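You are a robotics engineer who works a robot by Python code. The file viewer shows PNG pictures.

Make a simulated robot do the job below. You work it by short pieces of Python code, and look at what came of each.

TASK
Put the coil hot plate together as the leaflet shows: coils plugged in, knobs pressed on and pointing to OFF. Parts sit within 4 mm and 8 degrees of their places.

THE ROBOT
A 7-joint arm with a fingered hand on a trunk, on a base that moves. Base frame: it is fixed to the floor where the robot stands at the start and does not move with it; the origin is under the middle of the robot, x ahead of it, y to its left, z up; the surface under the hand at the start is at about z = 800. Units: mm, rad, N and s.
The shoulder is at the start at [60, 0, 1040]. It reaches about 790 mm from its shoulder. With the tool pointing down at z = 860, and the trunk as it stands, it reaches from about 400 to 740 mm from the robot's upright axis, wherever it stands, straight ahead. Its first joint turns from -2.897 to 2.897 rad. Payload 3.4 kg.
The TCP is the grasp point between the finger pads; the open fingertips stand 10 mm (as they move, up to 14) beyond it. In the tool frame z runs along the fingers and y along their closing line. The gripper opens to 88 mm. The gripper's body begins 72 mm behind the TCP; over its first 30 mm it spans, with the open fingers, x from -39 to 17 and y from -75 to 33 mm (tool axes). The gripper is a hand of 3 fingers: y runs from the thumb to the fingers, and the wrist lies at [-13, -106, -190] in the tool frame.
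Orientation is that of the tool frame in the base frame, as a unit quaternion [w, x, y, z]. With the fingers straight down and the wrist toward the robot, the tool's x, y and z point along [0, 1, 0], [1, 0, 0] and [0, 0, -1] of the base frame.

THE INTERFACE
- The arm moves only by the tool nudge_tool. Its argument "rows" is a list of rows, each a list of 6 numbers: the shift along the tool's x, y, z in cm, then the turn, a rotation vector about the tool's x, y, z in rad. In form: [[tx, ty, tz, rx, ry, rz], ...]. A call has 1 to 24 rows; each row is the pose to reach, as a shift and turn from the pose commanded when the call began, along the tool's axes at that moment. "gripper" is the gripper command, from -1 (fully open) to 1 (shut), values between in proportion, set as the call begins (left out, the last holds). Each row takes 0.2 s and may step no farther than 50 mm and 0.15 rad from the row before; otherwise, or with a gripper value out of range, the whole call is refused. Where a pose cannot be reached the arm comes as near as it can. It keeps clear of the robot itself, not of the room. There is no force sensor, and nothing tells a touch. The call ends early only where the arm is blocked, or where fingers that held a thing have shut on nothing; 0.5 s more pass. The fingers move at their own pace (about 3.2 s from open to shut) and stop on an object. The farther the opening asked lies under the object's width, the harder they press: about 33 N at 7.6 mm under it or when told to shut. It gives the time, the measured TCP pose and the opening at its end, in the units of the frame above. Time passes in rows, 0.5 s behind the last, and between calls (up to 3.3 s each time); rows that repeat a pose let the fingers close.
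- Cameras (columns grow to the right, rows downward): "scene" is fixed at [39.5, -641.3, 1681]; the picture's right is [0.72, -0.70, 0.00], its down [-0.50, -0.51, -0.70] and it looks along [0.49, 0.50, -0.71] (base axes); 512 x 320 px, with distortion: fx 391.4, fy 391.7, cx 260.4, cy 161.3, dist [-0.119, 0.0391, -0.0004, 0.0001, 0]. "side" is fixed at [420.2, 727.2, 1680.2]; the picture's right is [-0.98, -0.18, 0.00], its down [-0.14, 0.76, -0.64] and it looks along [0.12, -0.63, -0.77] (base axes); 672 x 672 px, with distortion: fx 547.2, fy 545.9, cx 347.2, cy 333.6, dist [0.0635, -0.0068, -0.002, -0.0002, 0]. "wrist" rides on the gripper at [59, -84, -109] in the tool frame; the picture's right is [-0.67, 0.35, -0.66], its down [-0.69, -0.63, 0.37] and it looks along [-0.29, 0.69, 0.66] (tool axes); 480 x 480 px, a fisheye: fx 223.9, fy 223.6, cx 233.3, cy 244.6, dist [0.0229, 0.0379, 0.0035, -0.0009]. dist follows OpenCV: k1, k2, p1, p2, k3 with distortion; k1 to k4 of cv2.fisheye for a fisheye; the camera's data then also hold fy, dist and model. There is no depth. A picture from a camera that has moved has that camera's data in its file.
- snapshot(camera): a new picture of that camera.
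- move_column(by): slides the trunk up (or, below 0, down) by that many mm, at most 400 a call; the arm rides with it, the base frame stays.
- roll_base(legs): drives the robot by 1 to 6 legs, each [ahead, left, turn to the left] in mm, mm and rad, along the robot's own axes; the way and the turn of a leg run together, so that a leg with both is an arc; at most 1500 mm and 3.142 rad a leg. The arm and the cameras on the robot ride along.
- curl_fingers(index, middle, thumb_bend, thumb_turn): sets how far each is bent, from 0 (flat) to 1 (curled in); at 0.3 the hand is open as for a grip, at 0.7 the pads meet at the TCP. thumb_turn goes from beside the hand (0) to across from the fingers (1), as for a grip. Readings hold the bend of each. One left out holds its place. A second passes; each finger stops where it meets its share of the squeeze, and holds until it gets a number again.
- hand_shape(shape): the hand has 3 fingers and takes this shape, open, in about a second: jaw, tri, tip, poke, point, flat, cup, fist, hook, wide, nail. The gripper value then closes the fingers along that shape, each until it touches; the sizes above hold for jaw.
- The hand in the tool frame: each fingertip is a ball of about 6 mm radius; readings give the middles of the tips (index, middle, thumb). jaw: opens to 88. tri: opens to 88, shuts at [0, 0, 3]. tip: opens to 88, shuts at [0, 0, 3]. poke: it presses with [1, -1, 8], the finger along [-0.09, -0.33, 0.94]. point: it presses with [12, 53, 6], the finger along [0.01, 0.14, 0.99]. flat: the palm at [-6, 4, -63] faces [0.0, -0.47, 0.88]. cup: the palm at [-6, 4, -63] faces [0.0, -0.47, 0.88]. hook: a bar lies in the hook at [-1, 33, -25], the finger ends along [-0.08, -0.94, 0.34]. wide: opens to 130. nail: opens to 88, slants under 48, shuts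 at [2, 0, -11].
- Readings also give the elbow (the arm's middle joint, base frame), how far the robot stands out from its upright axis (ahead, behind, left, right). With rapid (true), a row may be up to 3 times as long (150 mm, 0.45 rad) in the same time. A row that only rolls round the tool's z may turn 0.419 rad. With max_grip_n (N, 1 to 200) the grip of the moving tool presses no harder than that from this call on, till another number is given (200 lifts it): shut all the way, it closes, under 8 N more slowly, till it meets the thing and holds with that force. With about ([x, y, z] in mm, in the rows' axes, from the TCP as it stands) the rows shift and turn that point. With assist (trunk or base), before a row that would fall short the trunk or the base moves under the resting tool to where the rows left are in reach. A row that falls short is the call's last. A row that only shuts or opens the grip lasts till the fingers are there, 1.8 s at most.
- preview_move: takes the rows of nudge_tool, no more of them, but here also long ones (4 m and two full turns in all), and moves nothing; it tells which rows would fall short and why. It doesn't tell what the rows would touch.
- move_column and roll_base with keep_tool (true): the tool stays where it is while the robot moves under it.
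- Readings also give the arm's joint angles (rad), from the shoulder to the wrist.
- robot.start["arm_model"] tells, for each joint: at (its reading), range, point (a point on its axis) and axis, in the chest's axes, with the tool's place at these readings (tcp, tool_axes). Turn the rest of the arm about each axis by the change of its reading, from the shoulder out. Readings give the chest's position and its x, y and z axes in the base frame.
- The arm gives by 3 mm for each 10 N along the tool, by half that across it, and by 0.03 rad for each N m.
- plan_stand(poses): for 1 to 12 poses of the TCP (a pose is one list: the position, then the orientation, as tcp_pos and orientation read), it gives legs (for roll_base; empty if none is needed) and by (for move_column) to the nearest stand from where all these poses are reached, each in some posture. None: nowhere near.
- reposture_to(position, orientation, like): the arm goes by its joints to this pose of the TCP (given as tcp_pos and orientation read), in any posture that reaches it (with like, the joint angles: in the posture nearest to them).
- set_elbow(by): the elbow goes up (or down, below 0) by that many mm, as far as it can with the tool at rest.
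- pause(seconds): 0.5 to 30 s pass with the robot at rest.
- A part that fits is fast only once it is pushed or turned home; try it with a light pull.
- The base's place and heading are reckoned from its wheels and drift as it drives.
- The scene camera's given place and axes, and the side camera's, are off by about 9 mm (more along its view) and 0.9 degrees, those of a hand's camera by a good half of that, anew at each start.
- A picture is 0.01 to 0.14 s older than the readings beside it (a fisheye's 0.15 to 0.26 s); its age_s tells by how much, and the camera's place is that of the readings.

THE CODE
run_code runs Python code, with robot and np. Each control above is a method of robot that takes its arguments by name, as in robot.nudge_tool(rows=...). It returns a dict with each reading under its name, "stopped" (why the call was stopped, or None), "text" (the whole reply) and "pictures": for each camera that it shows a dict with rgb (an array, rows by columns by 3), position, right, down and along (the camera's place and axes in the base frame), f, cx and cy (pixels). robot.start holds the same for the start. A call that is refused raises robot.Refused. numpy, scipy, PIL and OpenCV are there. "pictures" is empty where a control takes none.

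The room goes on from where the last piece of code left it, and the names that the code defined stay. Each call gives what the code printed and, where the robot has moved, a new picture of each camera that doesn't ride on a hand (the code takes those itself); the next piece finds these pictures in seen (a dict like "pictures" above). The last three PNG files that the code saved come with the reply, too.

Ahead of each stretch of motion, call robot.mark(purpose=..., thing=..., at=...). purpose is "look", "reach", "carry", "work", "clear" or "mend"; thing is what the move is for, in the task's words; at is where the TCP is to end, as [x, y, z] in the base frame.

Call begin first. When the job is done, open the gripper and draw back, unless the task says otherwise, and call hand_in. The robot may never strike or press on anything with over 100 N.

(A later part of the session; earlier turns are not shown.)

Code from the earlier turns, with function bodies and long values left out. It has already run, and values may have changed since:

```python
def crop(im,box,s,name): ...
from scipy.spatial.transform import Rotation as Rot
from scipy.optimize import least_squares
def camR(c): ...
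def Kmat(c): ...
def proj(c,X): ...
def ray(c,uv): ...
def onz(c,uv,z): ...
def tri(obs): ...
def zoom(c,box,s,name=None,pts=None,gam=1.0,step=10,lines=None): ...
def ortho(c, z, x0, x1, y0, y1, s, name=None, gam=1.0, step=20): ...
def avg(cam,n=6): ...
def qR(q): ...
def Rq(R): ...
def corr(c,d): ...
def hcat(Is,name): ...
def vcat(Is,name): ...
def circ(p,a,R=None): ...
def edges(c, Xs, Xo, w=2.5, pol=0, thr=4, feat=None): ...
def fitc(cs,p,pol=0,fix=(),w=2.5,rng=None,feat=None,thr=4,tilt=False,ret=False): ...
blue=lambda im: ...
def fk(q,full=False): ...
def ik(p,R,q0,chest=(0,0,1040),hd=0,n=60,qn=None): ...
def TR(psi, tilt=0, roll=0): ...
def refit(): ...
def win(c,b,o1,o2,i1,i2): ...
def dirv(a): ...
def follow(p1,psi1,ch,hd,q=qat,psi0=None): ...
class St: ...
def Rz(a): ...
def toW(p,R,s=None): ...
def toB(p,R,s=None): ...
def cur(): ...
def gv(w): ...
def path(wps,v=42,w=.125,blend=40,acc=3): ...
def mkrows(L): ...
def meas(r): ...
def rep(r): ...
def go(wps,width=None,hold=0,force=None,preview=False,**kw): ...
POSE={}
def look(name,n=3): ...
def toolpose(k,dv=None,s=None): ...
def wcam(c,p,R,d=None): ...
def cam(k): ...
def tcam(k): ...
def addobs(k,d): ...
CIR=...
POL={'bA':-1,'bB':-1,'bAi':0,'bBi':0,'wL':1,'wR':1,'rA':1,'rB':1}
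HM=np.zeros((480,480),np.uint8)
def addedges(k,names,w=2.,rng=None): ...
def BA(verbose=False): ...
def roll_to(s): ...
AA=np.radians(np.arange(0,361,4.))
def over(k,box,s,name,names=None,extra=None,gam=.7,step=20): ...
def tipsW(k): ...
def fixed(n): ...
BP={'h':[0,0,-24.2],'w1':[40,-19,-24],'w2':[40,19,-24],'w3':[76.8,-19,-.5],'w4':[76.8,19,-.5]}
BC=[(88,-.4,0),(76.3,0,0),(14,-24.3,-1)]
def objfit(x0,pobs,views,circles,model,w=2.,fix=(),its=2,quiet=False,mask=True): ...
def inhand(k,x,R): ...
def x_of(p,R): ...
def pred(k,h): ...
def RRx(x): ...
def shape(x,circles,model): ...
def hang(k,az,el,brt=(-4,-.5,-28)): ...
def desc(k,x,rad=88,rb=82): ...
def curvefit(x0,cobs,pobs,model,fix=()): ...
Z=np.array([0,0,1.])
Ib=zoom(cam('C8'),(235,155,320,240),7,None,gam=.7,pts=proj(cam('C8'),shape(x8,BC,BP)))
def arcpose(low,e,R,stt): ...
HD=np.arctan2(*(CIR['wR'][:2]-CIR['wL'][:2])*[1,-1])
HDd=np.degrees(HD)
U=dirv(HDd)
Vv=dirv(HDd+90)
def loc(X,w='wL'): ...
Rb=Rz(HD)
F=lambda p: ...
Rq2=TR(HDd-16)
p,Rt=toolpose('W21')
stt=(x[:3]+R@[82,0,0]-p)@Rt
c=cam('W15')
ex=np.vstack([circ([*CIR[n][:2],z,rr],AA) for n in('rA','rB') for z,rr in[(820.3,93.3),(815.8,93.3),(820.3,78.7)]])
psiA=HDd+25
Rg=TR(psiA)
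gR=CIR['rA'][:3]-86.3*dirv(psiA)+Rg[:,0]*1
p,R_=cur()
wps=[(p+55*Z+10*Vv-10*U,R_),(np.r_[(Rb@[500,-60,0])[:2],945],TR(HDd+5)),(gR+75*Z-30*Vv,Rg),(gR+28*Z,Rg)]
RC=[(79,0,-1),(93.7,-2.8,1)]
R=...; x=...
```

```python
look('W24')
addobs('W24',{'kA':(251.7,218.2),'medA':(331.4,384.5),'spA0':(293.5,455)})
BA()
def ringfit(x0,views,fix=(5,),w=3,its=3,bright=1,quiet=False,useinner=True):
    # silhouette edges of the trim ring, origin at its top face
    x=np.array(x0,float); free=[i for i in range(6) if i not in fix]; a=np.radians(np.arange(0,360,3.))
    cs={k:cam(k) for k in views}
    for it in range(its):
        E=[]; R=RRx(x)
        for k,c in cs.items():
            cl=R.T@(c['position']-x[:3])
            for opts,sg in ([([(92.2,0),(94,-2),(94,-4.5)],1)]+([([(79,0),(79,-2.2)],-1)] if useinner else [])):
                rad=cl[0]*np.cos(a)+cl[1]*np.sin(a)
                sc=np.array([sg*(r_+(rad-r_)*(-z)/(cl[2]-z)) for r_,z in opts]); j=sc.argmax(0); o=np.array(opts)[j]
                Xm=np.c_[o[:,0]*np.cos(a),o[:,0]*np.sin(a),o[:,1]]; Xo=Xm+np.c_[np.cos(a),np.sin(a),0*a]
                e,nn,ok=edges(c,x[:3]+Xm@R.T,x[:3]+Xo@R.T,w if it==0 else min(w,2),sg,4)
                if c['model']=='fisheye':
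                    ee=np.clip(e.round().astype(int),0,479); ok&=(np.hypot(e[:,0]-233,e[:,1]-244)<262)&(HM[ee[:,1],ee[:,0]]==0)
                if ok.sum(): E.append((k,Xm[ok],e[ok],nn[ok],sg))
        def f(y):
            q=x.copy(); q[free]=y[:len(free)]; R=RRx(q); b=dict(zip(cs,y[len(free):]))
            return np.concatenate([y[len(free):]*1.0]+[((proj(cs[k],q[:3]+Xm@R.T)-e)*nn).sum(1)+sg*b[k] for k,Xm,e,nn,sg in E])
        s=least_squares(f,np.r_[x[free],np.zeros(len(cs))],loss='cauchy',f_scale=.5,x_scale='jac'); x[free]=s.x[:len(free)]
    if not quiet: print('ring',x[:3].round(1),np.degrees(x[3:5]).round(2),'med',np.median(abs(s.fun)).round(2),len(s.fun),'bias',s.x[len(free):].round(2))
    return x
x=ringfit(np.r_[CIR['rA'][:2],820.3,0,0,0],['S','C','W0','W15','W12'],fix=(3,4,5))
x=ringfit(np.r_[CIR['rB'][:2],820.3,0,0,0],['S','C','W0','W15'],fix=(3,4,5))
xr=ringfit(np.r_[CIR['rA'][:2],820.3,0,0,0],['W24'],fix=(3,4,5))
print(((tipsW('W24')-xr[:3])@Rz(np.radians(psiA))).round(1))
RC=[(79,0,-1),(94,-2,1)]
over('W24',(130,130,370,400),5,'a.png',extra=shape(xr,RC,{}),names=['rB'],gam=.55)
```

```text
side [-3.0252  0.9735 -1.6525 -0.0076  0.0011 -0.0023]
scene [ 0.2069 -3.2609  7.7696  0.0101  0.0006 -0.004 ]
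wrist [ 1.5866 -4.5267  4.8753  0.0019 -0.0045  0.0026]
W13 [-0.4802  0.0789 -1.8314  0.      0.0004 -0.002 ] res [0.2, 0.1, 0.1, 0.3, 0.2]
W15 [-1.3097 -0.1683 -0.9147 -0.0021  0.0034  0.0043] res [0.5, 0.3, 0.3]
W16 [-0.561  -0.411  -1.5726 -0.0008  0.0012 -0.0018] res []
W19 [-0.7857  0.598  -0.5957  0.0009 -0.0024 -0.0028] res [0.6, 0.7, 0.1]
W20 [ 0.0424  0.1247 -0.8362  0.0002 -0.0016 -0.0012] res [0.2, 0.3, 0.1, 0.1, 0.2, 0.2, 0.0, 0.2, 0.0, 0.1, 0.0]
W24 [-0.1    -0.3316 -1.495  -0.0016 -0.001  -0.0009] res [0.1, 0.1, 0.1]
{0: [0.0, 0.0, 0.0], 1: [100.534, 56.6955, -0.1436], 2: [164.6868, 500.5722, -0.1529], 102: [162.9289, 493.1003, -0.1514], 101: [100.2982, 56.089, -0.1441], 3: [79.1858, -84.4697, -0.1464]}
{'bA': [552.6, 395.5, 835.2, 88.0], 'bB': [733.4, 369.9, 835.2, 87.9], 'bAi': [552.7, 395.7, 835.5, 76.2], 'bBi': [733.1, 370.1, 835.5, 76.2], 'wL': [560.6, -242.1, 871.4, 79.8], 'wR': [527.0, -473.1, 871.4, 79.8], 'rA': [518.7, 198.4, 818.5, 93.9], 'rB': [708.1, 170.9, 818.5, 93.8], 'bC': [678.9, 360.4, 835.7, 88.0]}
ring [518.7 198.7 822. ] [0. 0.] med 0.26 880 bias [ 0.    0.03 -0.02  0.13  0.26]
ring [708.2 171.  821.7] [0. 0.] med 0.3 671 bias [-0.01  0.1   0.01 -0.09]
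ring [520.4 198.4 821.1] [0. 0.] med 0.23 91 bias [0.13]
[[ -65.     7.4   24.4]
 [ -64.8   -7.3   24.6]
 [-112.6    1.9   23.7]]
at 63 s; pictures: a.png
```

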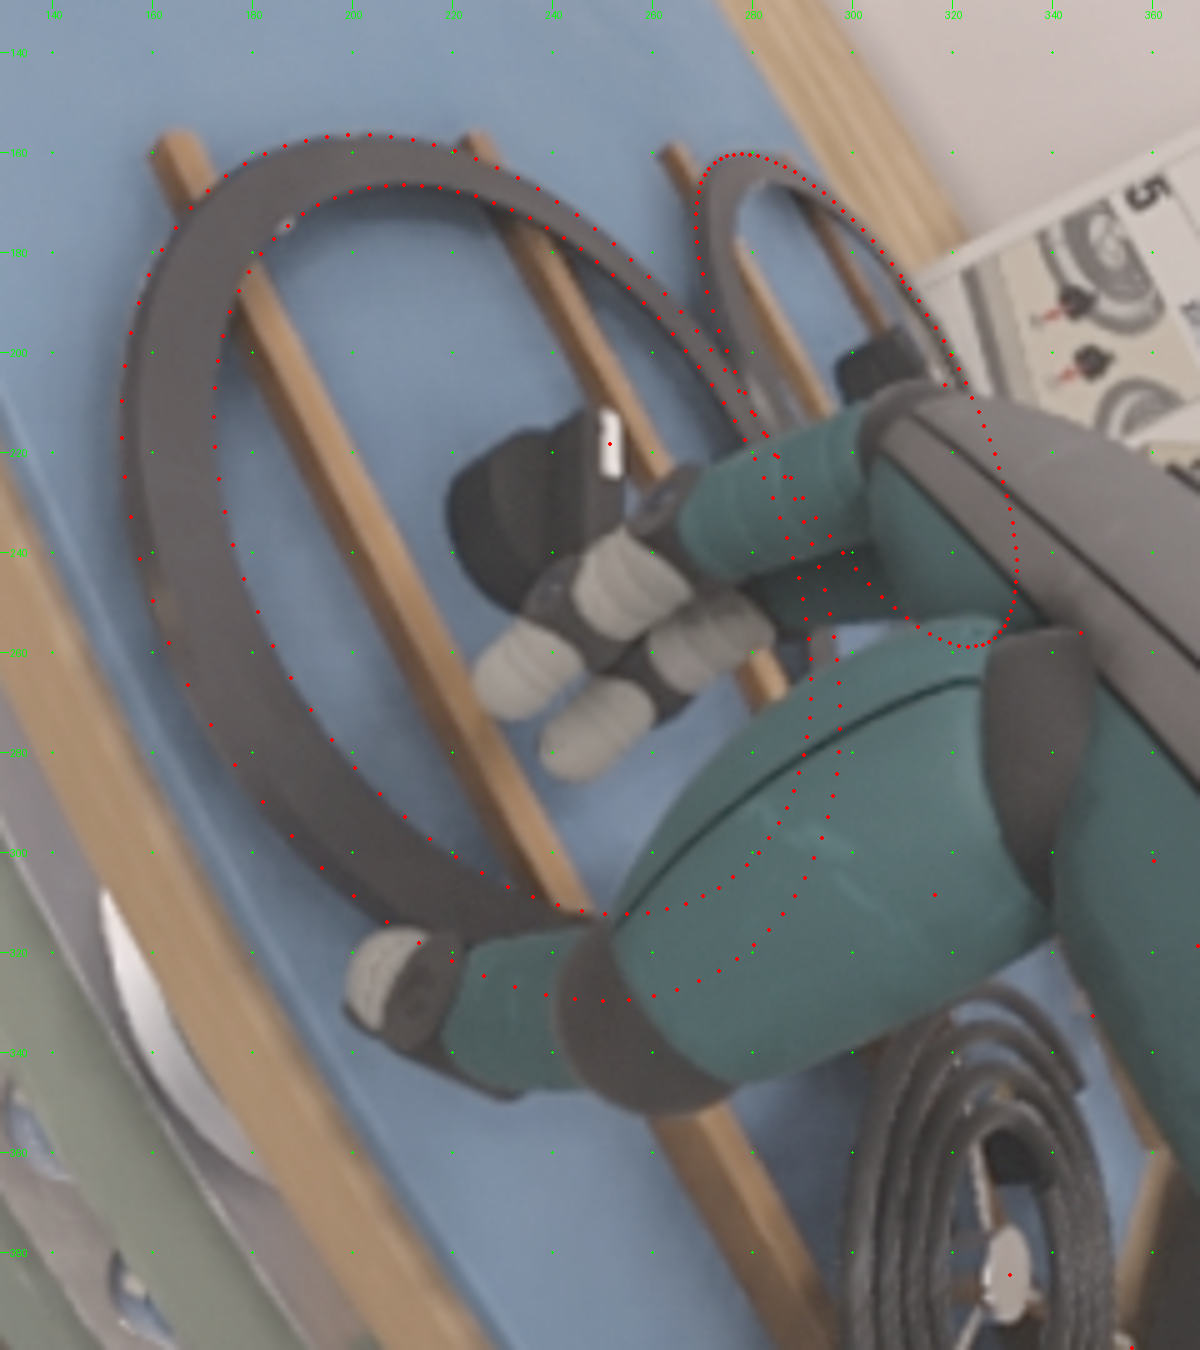

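```python
p,R_=cur(); gR=p-26*Z+1.5*dirv(psiA)
r=go([(gR,R_)],v=14,acc=2,width=30)
look('W25'); x=ringfit(xr,['W25'],fix=(3,4,5)); T=(tipsW('W25')-x[:3])@Rz(np.radians(psiA)); print(T.round(1))
Ia=over('W25',(130,130,370,400),3,None,extra=shape(x,RC,{}),names=['rB'],gam=.55)
assert np.linalg.norm(x[:3]-xr[:3])<3 and -4<T[:,2].mean()<-1
r=go([],width=0,force=10,hold=2)
look('W26'); x=ringfit(xr,['W26']); T=(tipsW('W26')-x[:3])@Rz(np.radians(psiA)); print(T.round(1))
Ib=over('W26',(130,130,370,400),3,None,extra=shape(x,RC,{}),names=['rB'],gam=.55); hcat([Ia,Ib],'a.png')
```

```text
t 63.8 stop None cmdW [436.4 175.6 824. ] meas-cmd [ 0.8 -1.7 -1.3] [-0.006 -0.006 -0.006] w 30.3 tips [[4.9, 21.2, 3.3], [-8.4, 20.8, 3.1], [-0.3, -20.8, 2.4]] q [1.321, -0.546, 2.276, 2.283, 0.005, -0.038, 0.7] chest [83.3, -87.9, 1040.1]
ring [519.1 200.  818.6] [0. 0.] med 0.18 79 bias [0.16]
[[ -65.     5.4    2.1]
 [ -65.4   -7.9    2.3]
 [-107.     0.2    3. ]]
Traceback (most recent call last):
  File "code52", line 6, in <module>
    assert np.linalg.norm(x[:3]-xr[:3])<3 and -4<T[:,2].mean()<-1
           ^^^^^^^^^^^^^^^^^^^^^^^^^^^^^^^^^^^^^^^^^^^^^^^^^^^^^^
AssertionError
at 64 s; pictures: scene, side
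```

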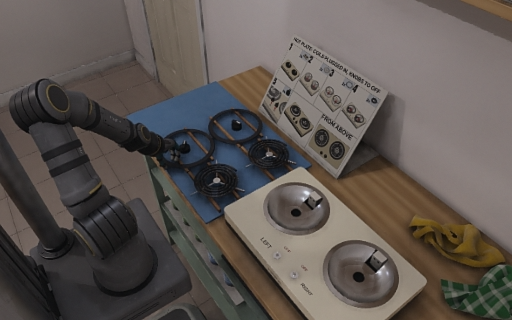

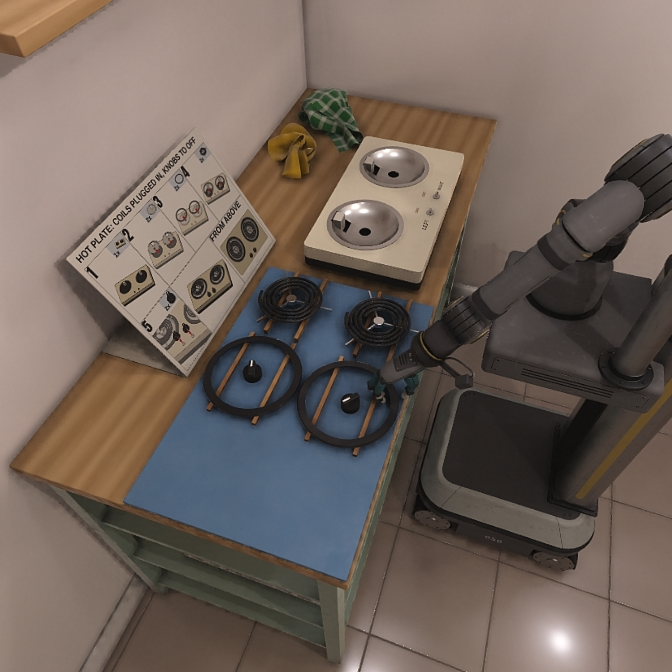

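```python
c=look('W25'); print(c['position'],c['age_s']); x=ringfit(xr,['W25'],fix=(3,4,5)); T=(tipsW('W25')-x[:3])@Rz(np.radians(psiA)); print(T.round(1))
Ia=over('W25',(130,130,370,400),5,'a.png',extra=shape(x,RC,{}),names=['rB'],gam=.55)
```

```text
[344.1 202.2 932. ] 0.241
ring [519.  199.9 818.7] [0. 0.] med 0.2 81 bias [0.16]
[[ -64.9    5.5    2. ]
 [ -65.3   -7.8    2.2]
 [-106.9    0.3    2.9]]
at 64 s; pictures: a.png
```

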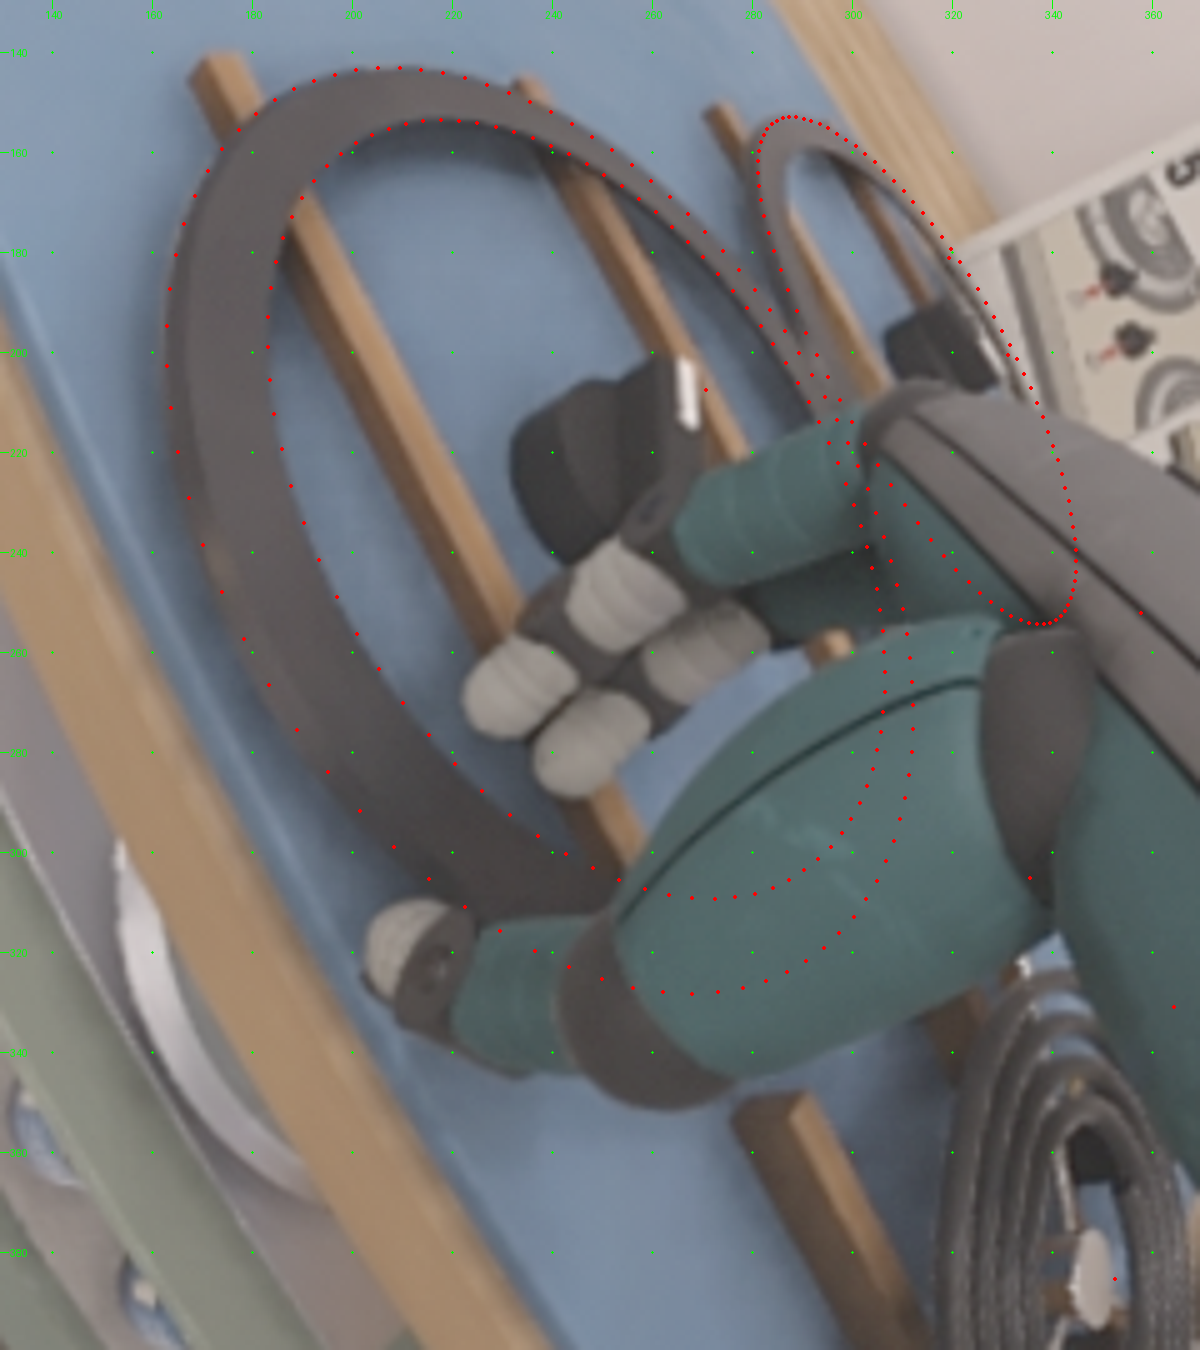

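```python
r=robot.pause(seconds=.5); rep(r)
c=look('W25'); print(c['position'],c['age_s']); x=ringfit(xr,['W25'],fix=(3,4,5)); T=(tipsW('W25')-x[:3])@Rz(np.radians(psiA)); print(T.round(1))
```

```text
t 64.3 stop None cmdW [436.4 175.6 824. ] meas-cmd [ 0.9 -1.7 -1.5] [-0.004 -0.007 -0.003] w 30.3 tips [[4.9, 21.2, 3.3], [-8.4, 20.3, 2.8], [-0.3, -20.8, 2.4]] q [1.321, -0.548, 2.274, 2.285, 0.005, -0.04, 0.7] chest [83.2, -87.9, 1040.0]
[344.  202.1 931.7] 0.249
ring [519.3 200.7 820.1] [0. 0.] med 0.16 83 bias [0.14]
[[ -65.4    4.8    0.6]
 [ -66.2   -8.5    1.1]
 [-107.4   -0.4    1.5]]
at 64 s; pictures: scene, side
```

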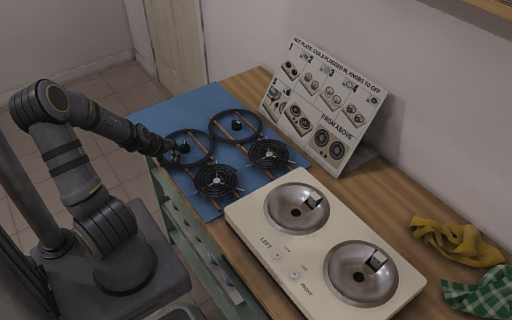

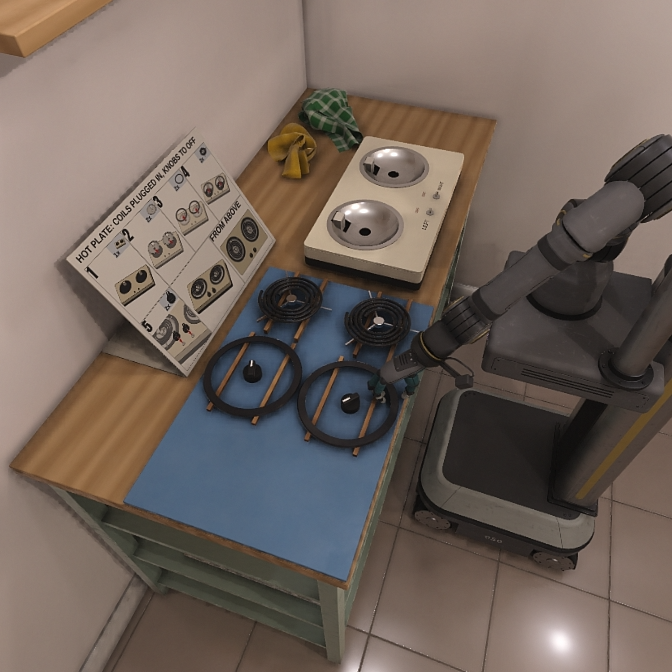

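```python
def blob(c,uv,rad=6,pol=1,frac=.5):
    im=c['rgb'].astype(float).mean(2)*pol; u=np.array(uv,float)
    for i in range(3):
        x0,y0=int(round(u[0])),int(round(u[1])); P_=im[y0-rad:y0+rad+1,x0-rad:x0+rad+1]; Y,X=np.mgrid[-rad:rad+1,-rad:rad+1]
        lo=np.percentile(P_,30); W_=np.clip((P_-lo)/(P_.max()-lo)-frac,0,.25); u=np.array([x0+(W_*X).sum()/W_.sum(),y0+(W_*Y).sum()/W_.sum()])
    return tuple(u.round(2))
c=cam('W25')
o={'kA':blob(c,(268,207),10),'medA':blob(c,(349.5,385),12,frac=.6)}; print(o); addobs('W25',o)
for n in 'AB':
    CIR['r%si'%n]=np.r_[CIR['r'+n][:2],821.8,79]; POL['r%si'%n]=-1
def nearside(k,n,half=70,w=2.5):
    d=cam(k)['position']-CIR[n][:3]; a0=np.degrees(np.arctan2(d[1],d[0])); addedges(k,[n],w=w,rng=(a0-half,a0+half))
for k in ['S','C','W0','W15','W12','W13','W25']:
    nearside(k,'rAi',55)
    if k not in('W12','W25','W13'): nearside(k,'rBi',55)
POSE['W24']['sig']=2
BA(); print(((tipsW('W25')-CIR['rAi'][:3])@Rz(np.radians(psiA))).round(1))
over('W25',(130,130,370,400),5,'a.png',names=['rAi','rBi'],gam=.55,extra=tipsW('W25'))
```

```text
{'kA': (np.float64(268.72), np.float64(206.82)), 'medA': (np.float64(347.0), np.float64(386.1))}
side [-2.7631  1.0812 -1.8187 -0.0076  0.0008 -0.0024]
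scene [ 1.1216 -2.6739  7.0815  0.0104  0.0001 -0.004 ]
wrist [ 1.5646 -4.5899  4.8803  0.0018 -0.0046  0.002 ]
W15 [-1.3326 -0.1815 -1.0328 -0.0014  0.0032  0.0043] res [0.7, 0.3, 0.4]
W16 [-0.5732 -0.4051 -1.6738 -0.0009  0.0012 -0.0018] res []
W19 [-0.7497  0.6104 -0.649   0.001  -0.0025 -0.0031] res [0.6, 0.8, 0.1]
W20 [-0.1472  0.2023 -0.8706  0.0004 -0.0012 -0.0007] res [0.2, 0.3, 0.1, 0.1, 0.2, 0.2, 0.0, 0.2, 0.0, 0.1, 0.0]
W24 [-0.9195  0.2935 -1.852   0.0001 -0.0005 -0.0019] res [0.1, 0.0, 0.1]
W25 [ 0.6781 -0.7206  0.8374 -0.007  -0.0034  0.0002] res [2.0, 0.2]
{0: [0.0, 0.0, 0.0], 1: [100.7362, 56.4982, -0.1435], 2: [164.8708, 500.7406, -0.1531], 102: [163.1329, 493.4293, -0.1518], 101: [100.281, 56.2552, -0.1442], 3: [79.9063, -84.9282, -0.147]}
{'bA': [552.7, 395.6, 835.1, 88.0], 'bB': [733.5, 370.0, 835.1, 87.9], 'bAi': [552.8, 395.8, 835.3, 76.2], 'bBi': [733.2, 370.2, 835.4, 76.3], 'wL': [560.8, -242.5, 870.9, 79.9], 'wR': [527.3, -473.8, 870.9, 79.9], 'rA': [518.7, 198.5, 818.3, 93.9], 'rB': [708.3, 170.9, 818.3, 93.9], 'bC': [679.0, 360.5, 835.6, 88.0], 'rAi': [519.2, 198.7, 822.2, 78.7], 'rBi': [708.5, 171.5, 822.3, 78.8]}
[[ -63.7    4.8   -0.7]
 [ -64.6   -8.5   -0.1]
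 [-105.7   -0.4    0.2]]
at 64 s; pictures: a.png
```

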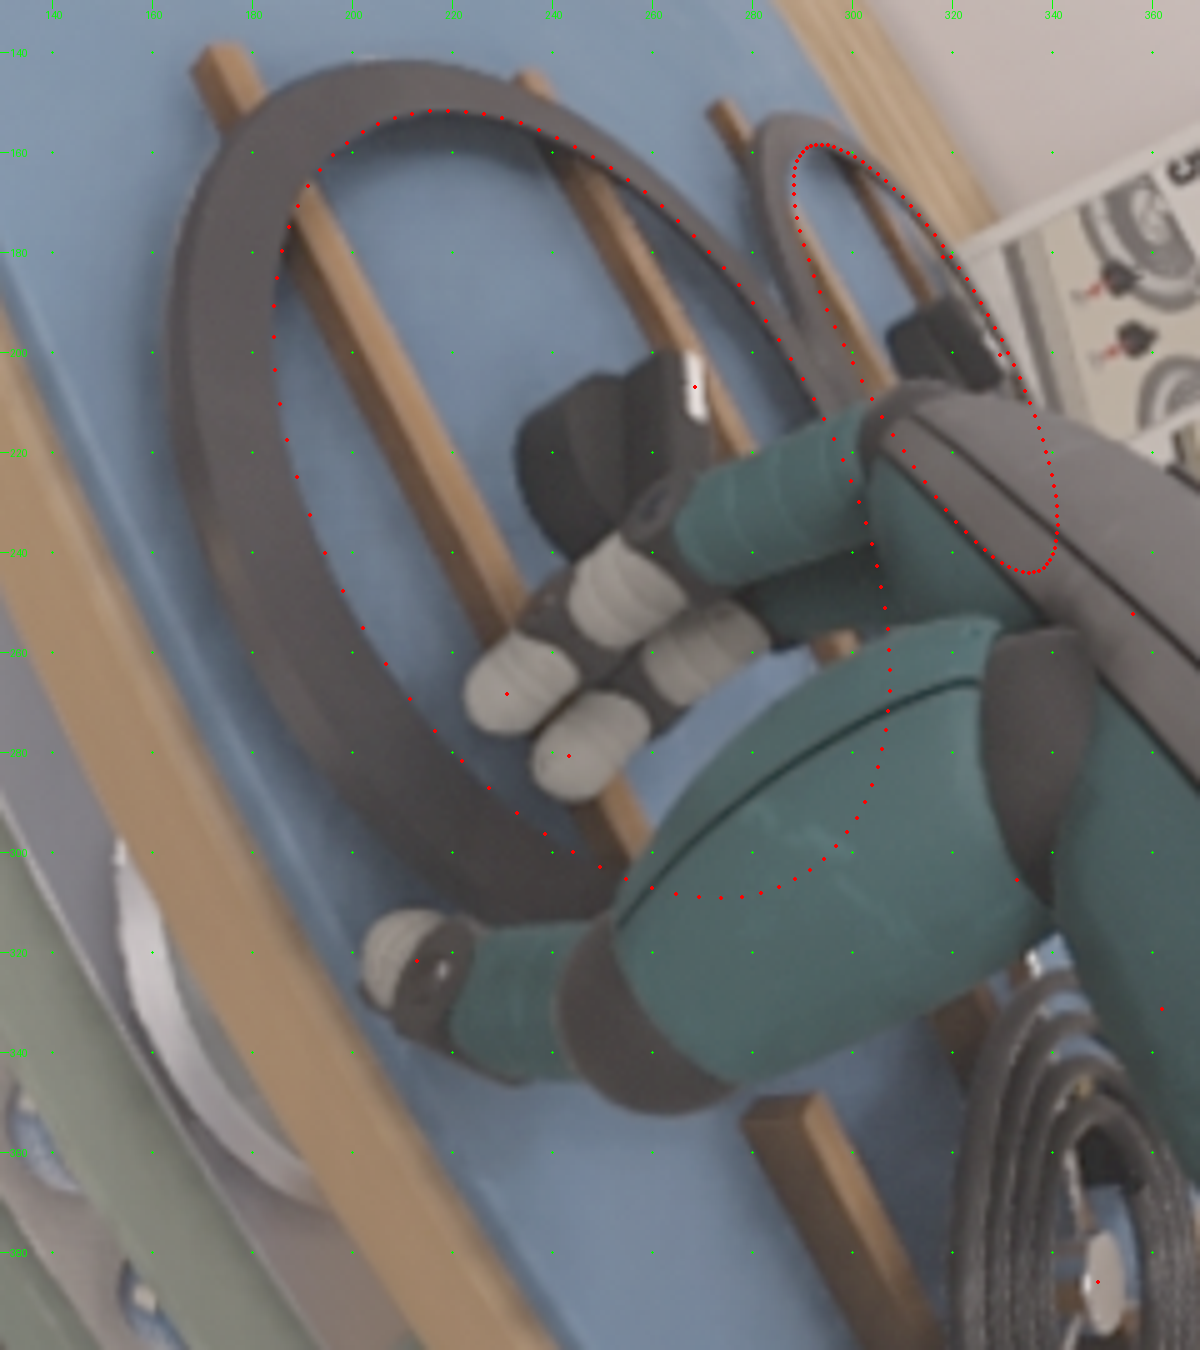

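```python
addobs('W25',{'medA':(350.3,385.7)}); BA(); T=(tipsW('W25')-CIR['rAi'][:3])@Rz(np.radians(psiA)); print(T.round(1))
p,R_=cur(); gR=p+(-2.6-T[:,2].mean())*Z-1*dirv(psiA)
r=go([(gR,R_)],width=0,force=10,hold=3,acc=1)
xr=np.r_[CIR['rA'][:2],822,0,0,0]
look('W26'); x=ringfit(xr,['W26']); T=(tipsW('W26')-x[:3])@Rz(np.radians(psiA)); print(T.round(1))
over('W26',(130,130,370,400),4,'a.png',extra=np.vstack([shape(x,RC,{}),tipsW('W26')]),names=['rB'],gam=.55)
```

```text
side [-2.845   1.0708 -1.798  -0.0076  0.0009 -0.0023]
scene [ 0.8812 -2.847   7.2019  0.0103  0.0003 -0.004 ]
wrist [ 1.5888 -4.5444  4.8707  0.0019 -0.0046  0.0023]
W15 [-1.3197 -0.1698 -1.034  -0.0016  0.0031  0.0043] res [0.6, 0.3, 0.4]
W16 [-0.5612 -0.402  -1.6652 -0.0009  0.0012 -0.0018] res []
W19 [-0.7752  0.5932 -0.6399  0.0009 -0.0024 -0.0029] res [0.5, 0.7, 0.1]
W20 [-0.0938  0.2084 -0.8753  0.0003 -0.0013 -0.0005] res [0.2, 0.3, 0.1, 0.1, 0.2, 0.2, 0.0, 0.2, 0.0, 0.1, 0.0]
W24 [-0.9943  0.1209 -1.9012 -0.0015 -0.0006 -0.0011] res [0.0, 0.0, 0.1]
W25 [ 0.6316 -0.6924  0.2527 -0.0027 -0.0032 -0.0008] res [0.3, 0.0]
{0: [0.0, 0.0, 0.0], 1: [100.6828, 56.5363, -0.1435], 2: [164.847, 500.6869, -0.1531], 102: [163.117, 493.4409, -0.1519], 101: [100.2928, 56.2164, -0.1442], 3: [79.9171, -84.5612, -0.1476]}
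{'bA': [552.7, 395.5, 835.1, 88.0], 'bB': [733.5, 370.0, 835.1, 87.9], 'bAi': [552.8, 395.8, 835.4, 76.2], 'bBi': [733.2, 370.1, 835.4, 76.3], 'wL': [560.8, -242.4, 871.1, 79.9], 'wR': [527.2, -473.6, 871.1, 79.9], 'rA': [518.7, 198.4, 818.4, 93.9], 'rB': [708.2, 170.9, 818.4, 93.9], 'bC': [679.0, 360.4, 835.6, 88.0], 'rAi': [519.0, 198.7, 822.2, 78.7], 'rBi': [708.4, 171.5, 822.3, 78.8]}
[[ -63.4    4.9   -1.2]
 [ -64.4   -8.4   -0.6]
 [-105.4   -0.2   -0.3]]
t 65.7 stop None cmdW [436.5 174.8 822.1] meas-cmd [ 0.7 -1.3 -2.8] [-0.006 -0.003 -0.006] w 13.2 tips [[4.4, 10.1, 2.9], [-8.7, 10.7, 2.1], [-0.3, -15.4, 1.4]] q [1.325, -0.553, 2.283, 2.285, 0.009, -0.044, 0.703] chest [83.5, -87.8, 1040.0]
ring [518.8 198.4 820.8] [0.79 0.03] med 0.11 87 bias [-0.]
[[ -75.5    5.5   -1.5]
 [ -74.9   -7.6   -0.7]
 [-101.     0.8   -0. ]]
at 66 s; pictures: scene, side, a.png
```

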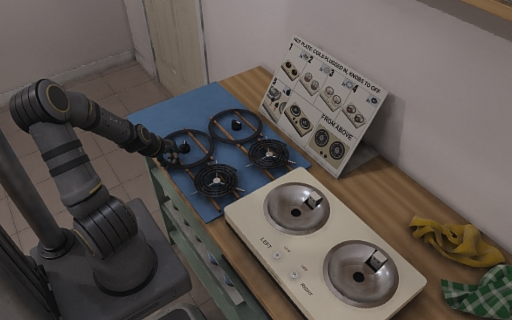

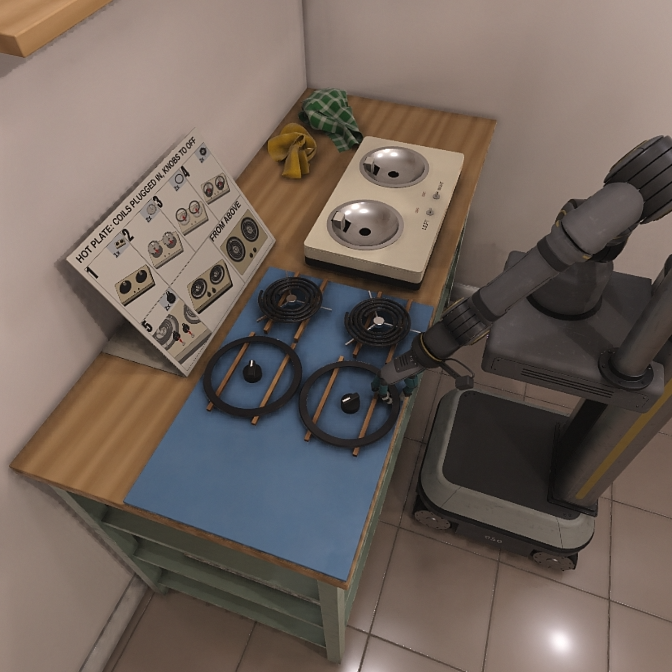

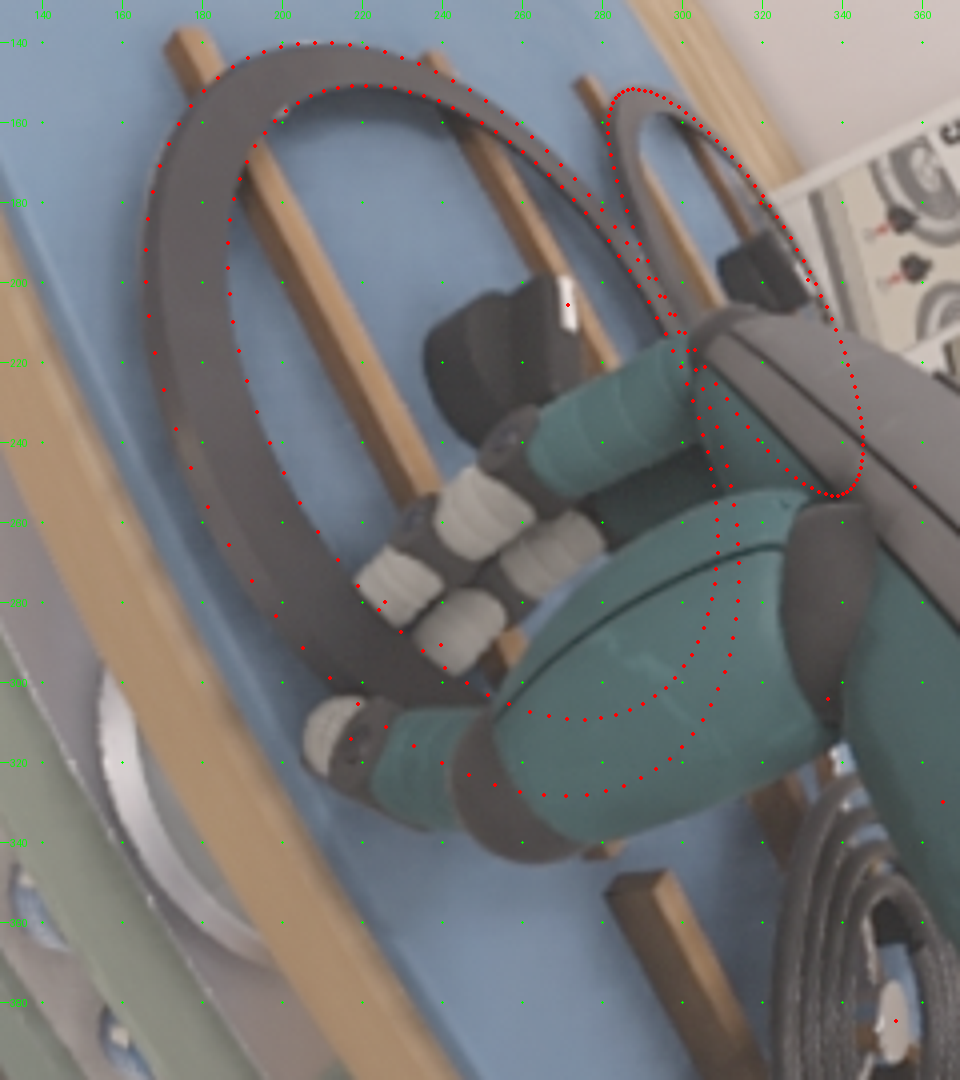

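```python
robot.mark(purpose='carry',thing='trim ring',at=F(CIR['wR'][:3]-88*dirv(HDd-35)+12*Z))
r=go([(gR+25*Z,R_)],v=9,acc=2,hold=1)
look('W27'); fixed('27')
hR=inhand('W26',x,RRx(x))
hcat([over('W27',(100,100,370,400),3.5,None,extra=np.vstack([shape(pred('W27',hR),RC,{}),tipsW('W27')]),names=['rB'],gam=.55),zoom(cam('S27'),(285,335,435,460),5,None,gam=.6)],'a.png')
```

```text
t 67.5 stop None cmdW [436.5 174.8 847.1] meas-cmd [-0.1 -1.7 -3. ] [-0.006 -0.003 -0.006] w 4.0 tips [[3.5, 4.7, 2.8], [-8.7, 4.9, 1.8], [0.3, -4.4, 1.4]] q [1.236, -0.48, 2.18, 2.292, -0.007, 0.028, 0.679] chest [83.5, -87.8, 1040.0]
at 68 s; pictures: scene, side, a.png
```

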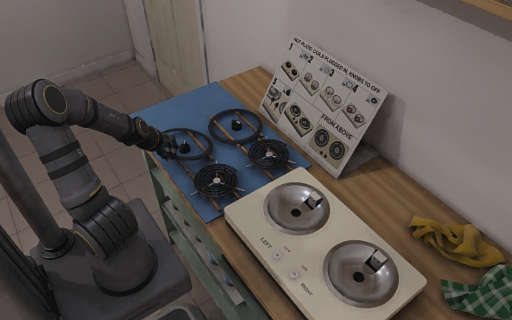

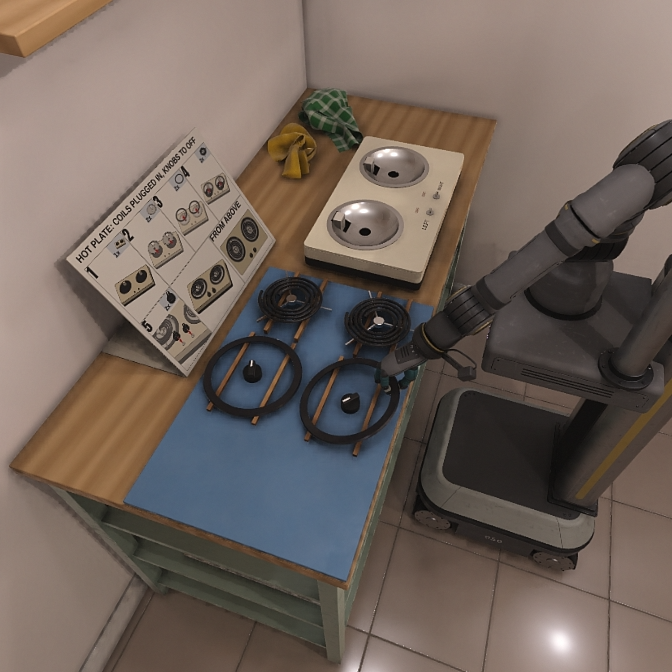

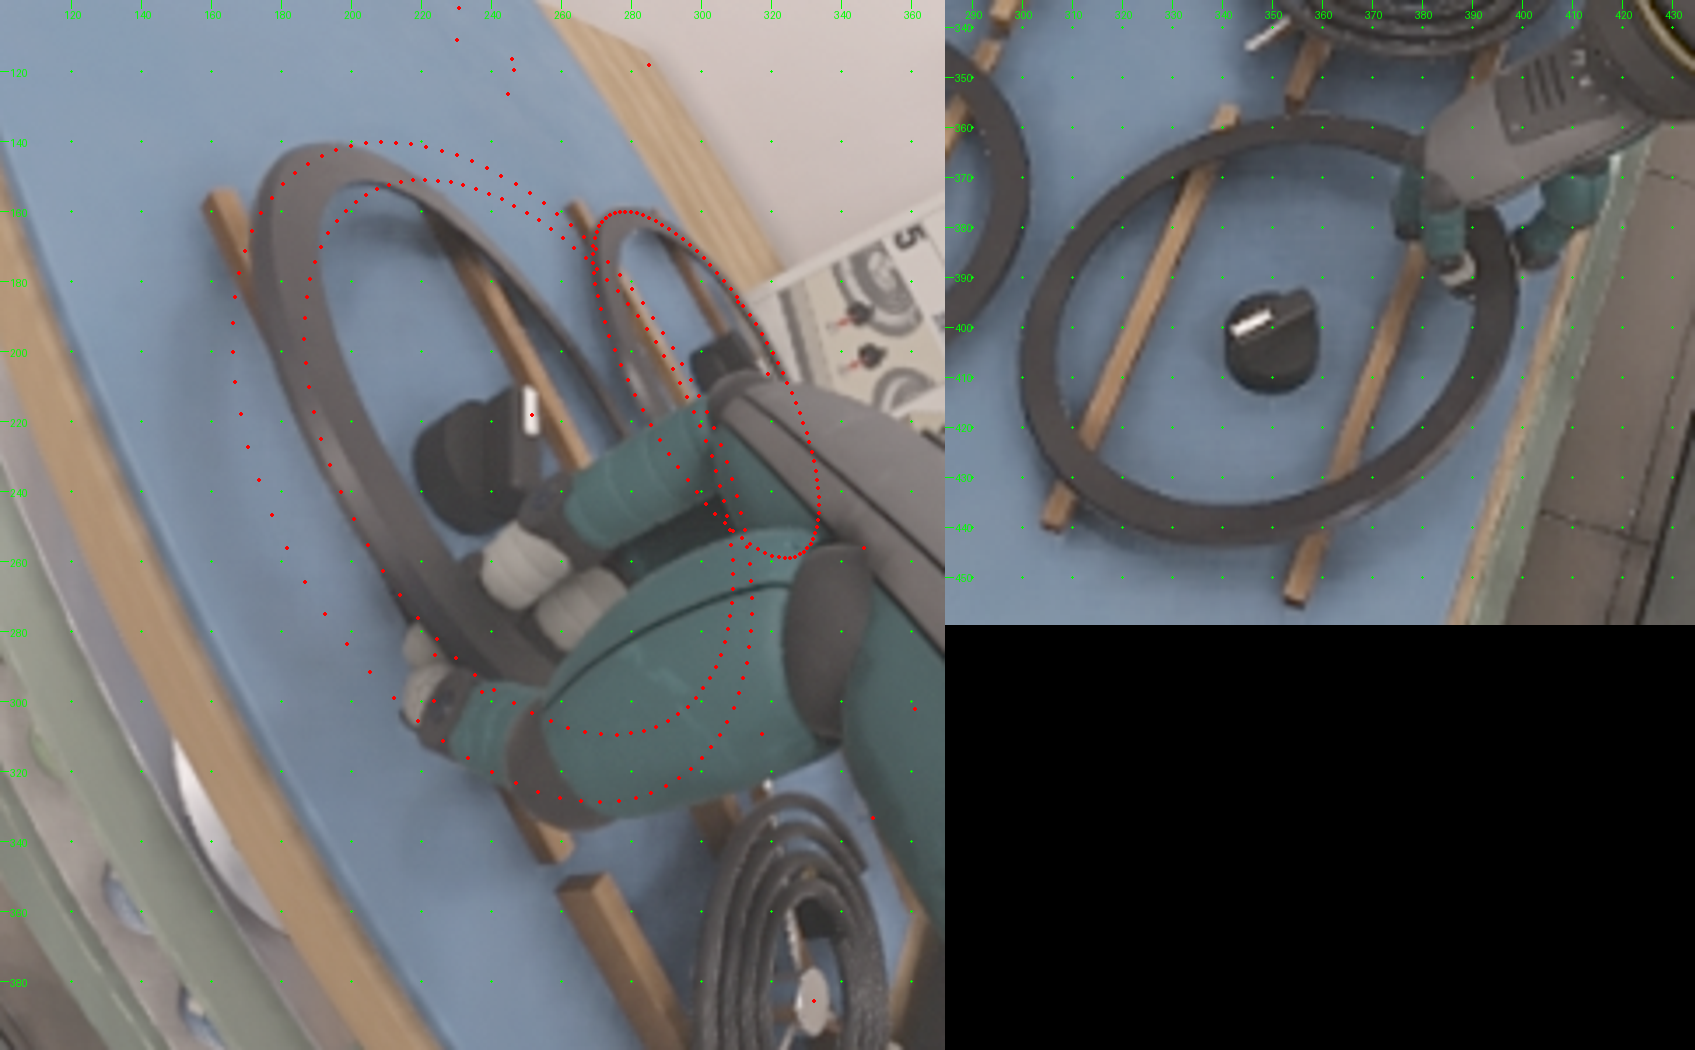

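```python
def hangr(k,az,el,brt):
    p,Rt=toolpose(k); R=Rz(np.radians(az))@Rot.from_euler('y',-el,degrees=True).as_matrix(); return x_of(p+Rt@brt-R@[86.5,0,-1.5],R)
def descr(k,x):
    R=RRx(x); p,Rt=toolpose(k); a=np.radians(np.arange(0,360,.5)); B=x[:3]+circ([0,0,-1.5,86.5],a)@R.T; br=B[np.linalg.norm(B-(p+Rt@[-1,0,-25]),axis=1).argmin()]
    C=x[:3]+circ([0,0,-4.5,94],a)@R.T; low=C[C[:,2].argmin()]; n=R[:,2]
    print('band in tool',((br-p)@Rt).round(1),'band',br.round(1),'low',low.round(1),'tilt',np.degrees(np.arccos(n[2])).round(1),'uphill az',np.degrees(np.arctan2(-n[1],-n[0])).round(1)); return br,low,(br-p)@Rt
x=curvefit(hangr('W27',psiA+180,15,(0,0,-15)),[('S27',(94,-2),[(299.3,407),(340,443.5),(399,393),(357,357.2),(376,430)]),('S27',(79,0),[(307,405),(345,436),(357,363.5)]),('W27',(94,-2),[(170.5,170),(193,140.5),(230,162),(262,196)]),('W27',(79,0),[(190.5,175),(208,238),(240,279)])],[],{},fix=(5,))
x=ringfit(x,['W27','S27','C27']); br,low,bt=descr('W27',x)
d=br-low; az=np.degrees(np.arctan2(d[1],d[0])); L=np.linalg.norm(d); print(az,L)
stt=np.array([-1,0,-22.]); R_=cur()[1]
wps=[(low+L*(np.cos(np.radians(e))*dirv(az)+[0,0,np.sin(np.radians(e))])-R_@stt,R_) for e in (25,35,45,55,65,75,85)]
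wps.append((wps[-1][0]+[0,0,70],R_))
go(wps,preview=True,v=25,blend=10)
```

```text
curvefit [516.7 202.6 838. ] [   1.    14.8 -163.3] [ 0.2  0.2  0.9 -0.6  2.3  0.4 -0.7  0.2 -0.5 -0.9  1.2 -0.4  1.3 -2.   0.4]
ring [517.3 203.  839.5] [ 0.58 15.9 ] med 0.19 506 bias [-0.03 -0.01  0.  ]
band in tool [ -0.1   1.6 -13.1] band [438.1 175.1 860.2] low [606.4 199.5 809.4] tilt 15.9 uphill az 177.9
-171.75860815767916 177.50812628073535
13 every row is in reach
fingertips at the last pose, as now bent (base frame): [[598.0, 198.0, 1029.0], [601.0, 185.0, 1029.0], [590.0, 192.0, 1030.0]]
at 68 s; pictures: scene, side
```

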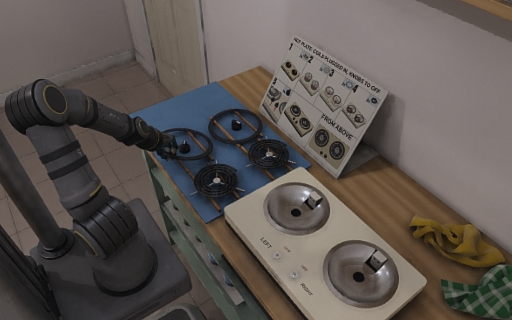

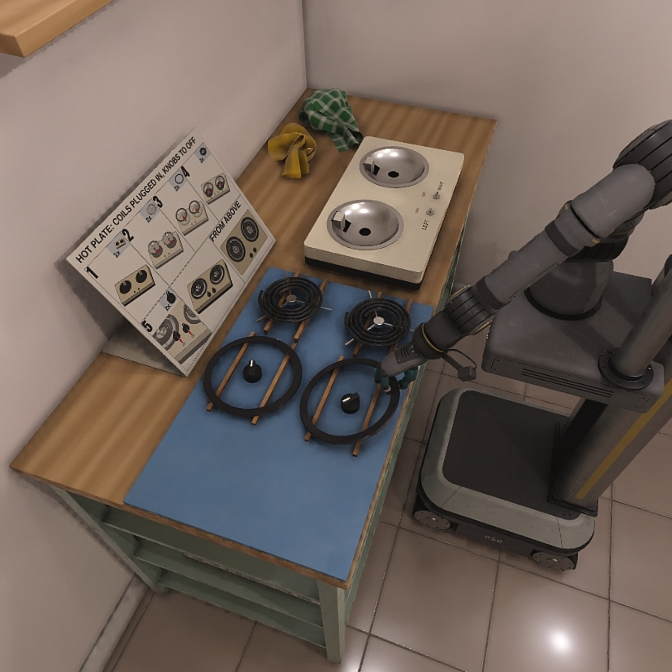

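```python
low=np.array([601.,226,808.5]); d=br-low; az0=np.degrees(np.arctan2(d[1],d[0])); L=179
stt=np.array([0,1,-14.]); wps=[]
for e in (25,35,45,55,65,75,85):
    t=(e-16)/69; Rr=TR(psiA+(HDd-5-psiA)*min(1,t*1.3)); az=az0+(HDd-180-az0)*t**2
    wps.append((low+L*(np.cos(np.radians(e))*dirv(az)+[0,0,np.sin(np.radians(e))])-Rr@stt+Z,Rr))
wps.append((wps[-1][0]+[0,0,60],Rr))
r=go(wps,v=25,blend=10,hold=1)
look('W28'); fixed('28')
hcat([over('W28',(40,140,400,440),3,None,extra=tipsW('W28'),names=['rB'],gam=.55),zoom(cam('C28'),(170,60,260,170),7,None,gam=.6)],'a.png')
```

```text
t 71.0 stop None cmdW [ 584.6  228.5 1033.8] meas-cmd [ 1.4 -1.6 -2.9] [-0.003 -0.003 -0.003] w 0.1 tips [[6.0, 1.7, 2.7], [-8.7, 1.3, 3.1], [0.2, -2.2, 1.1]] q [1.623, -0.747, 2.129, 1.22, 0.148, 1.005, 0.834] chest [82.6, -87.3, 1038.9]
at 71 s; pictures: scene, side, a.png
```

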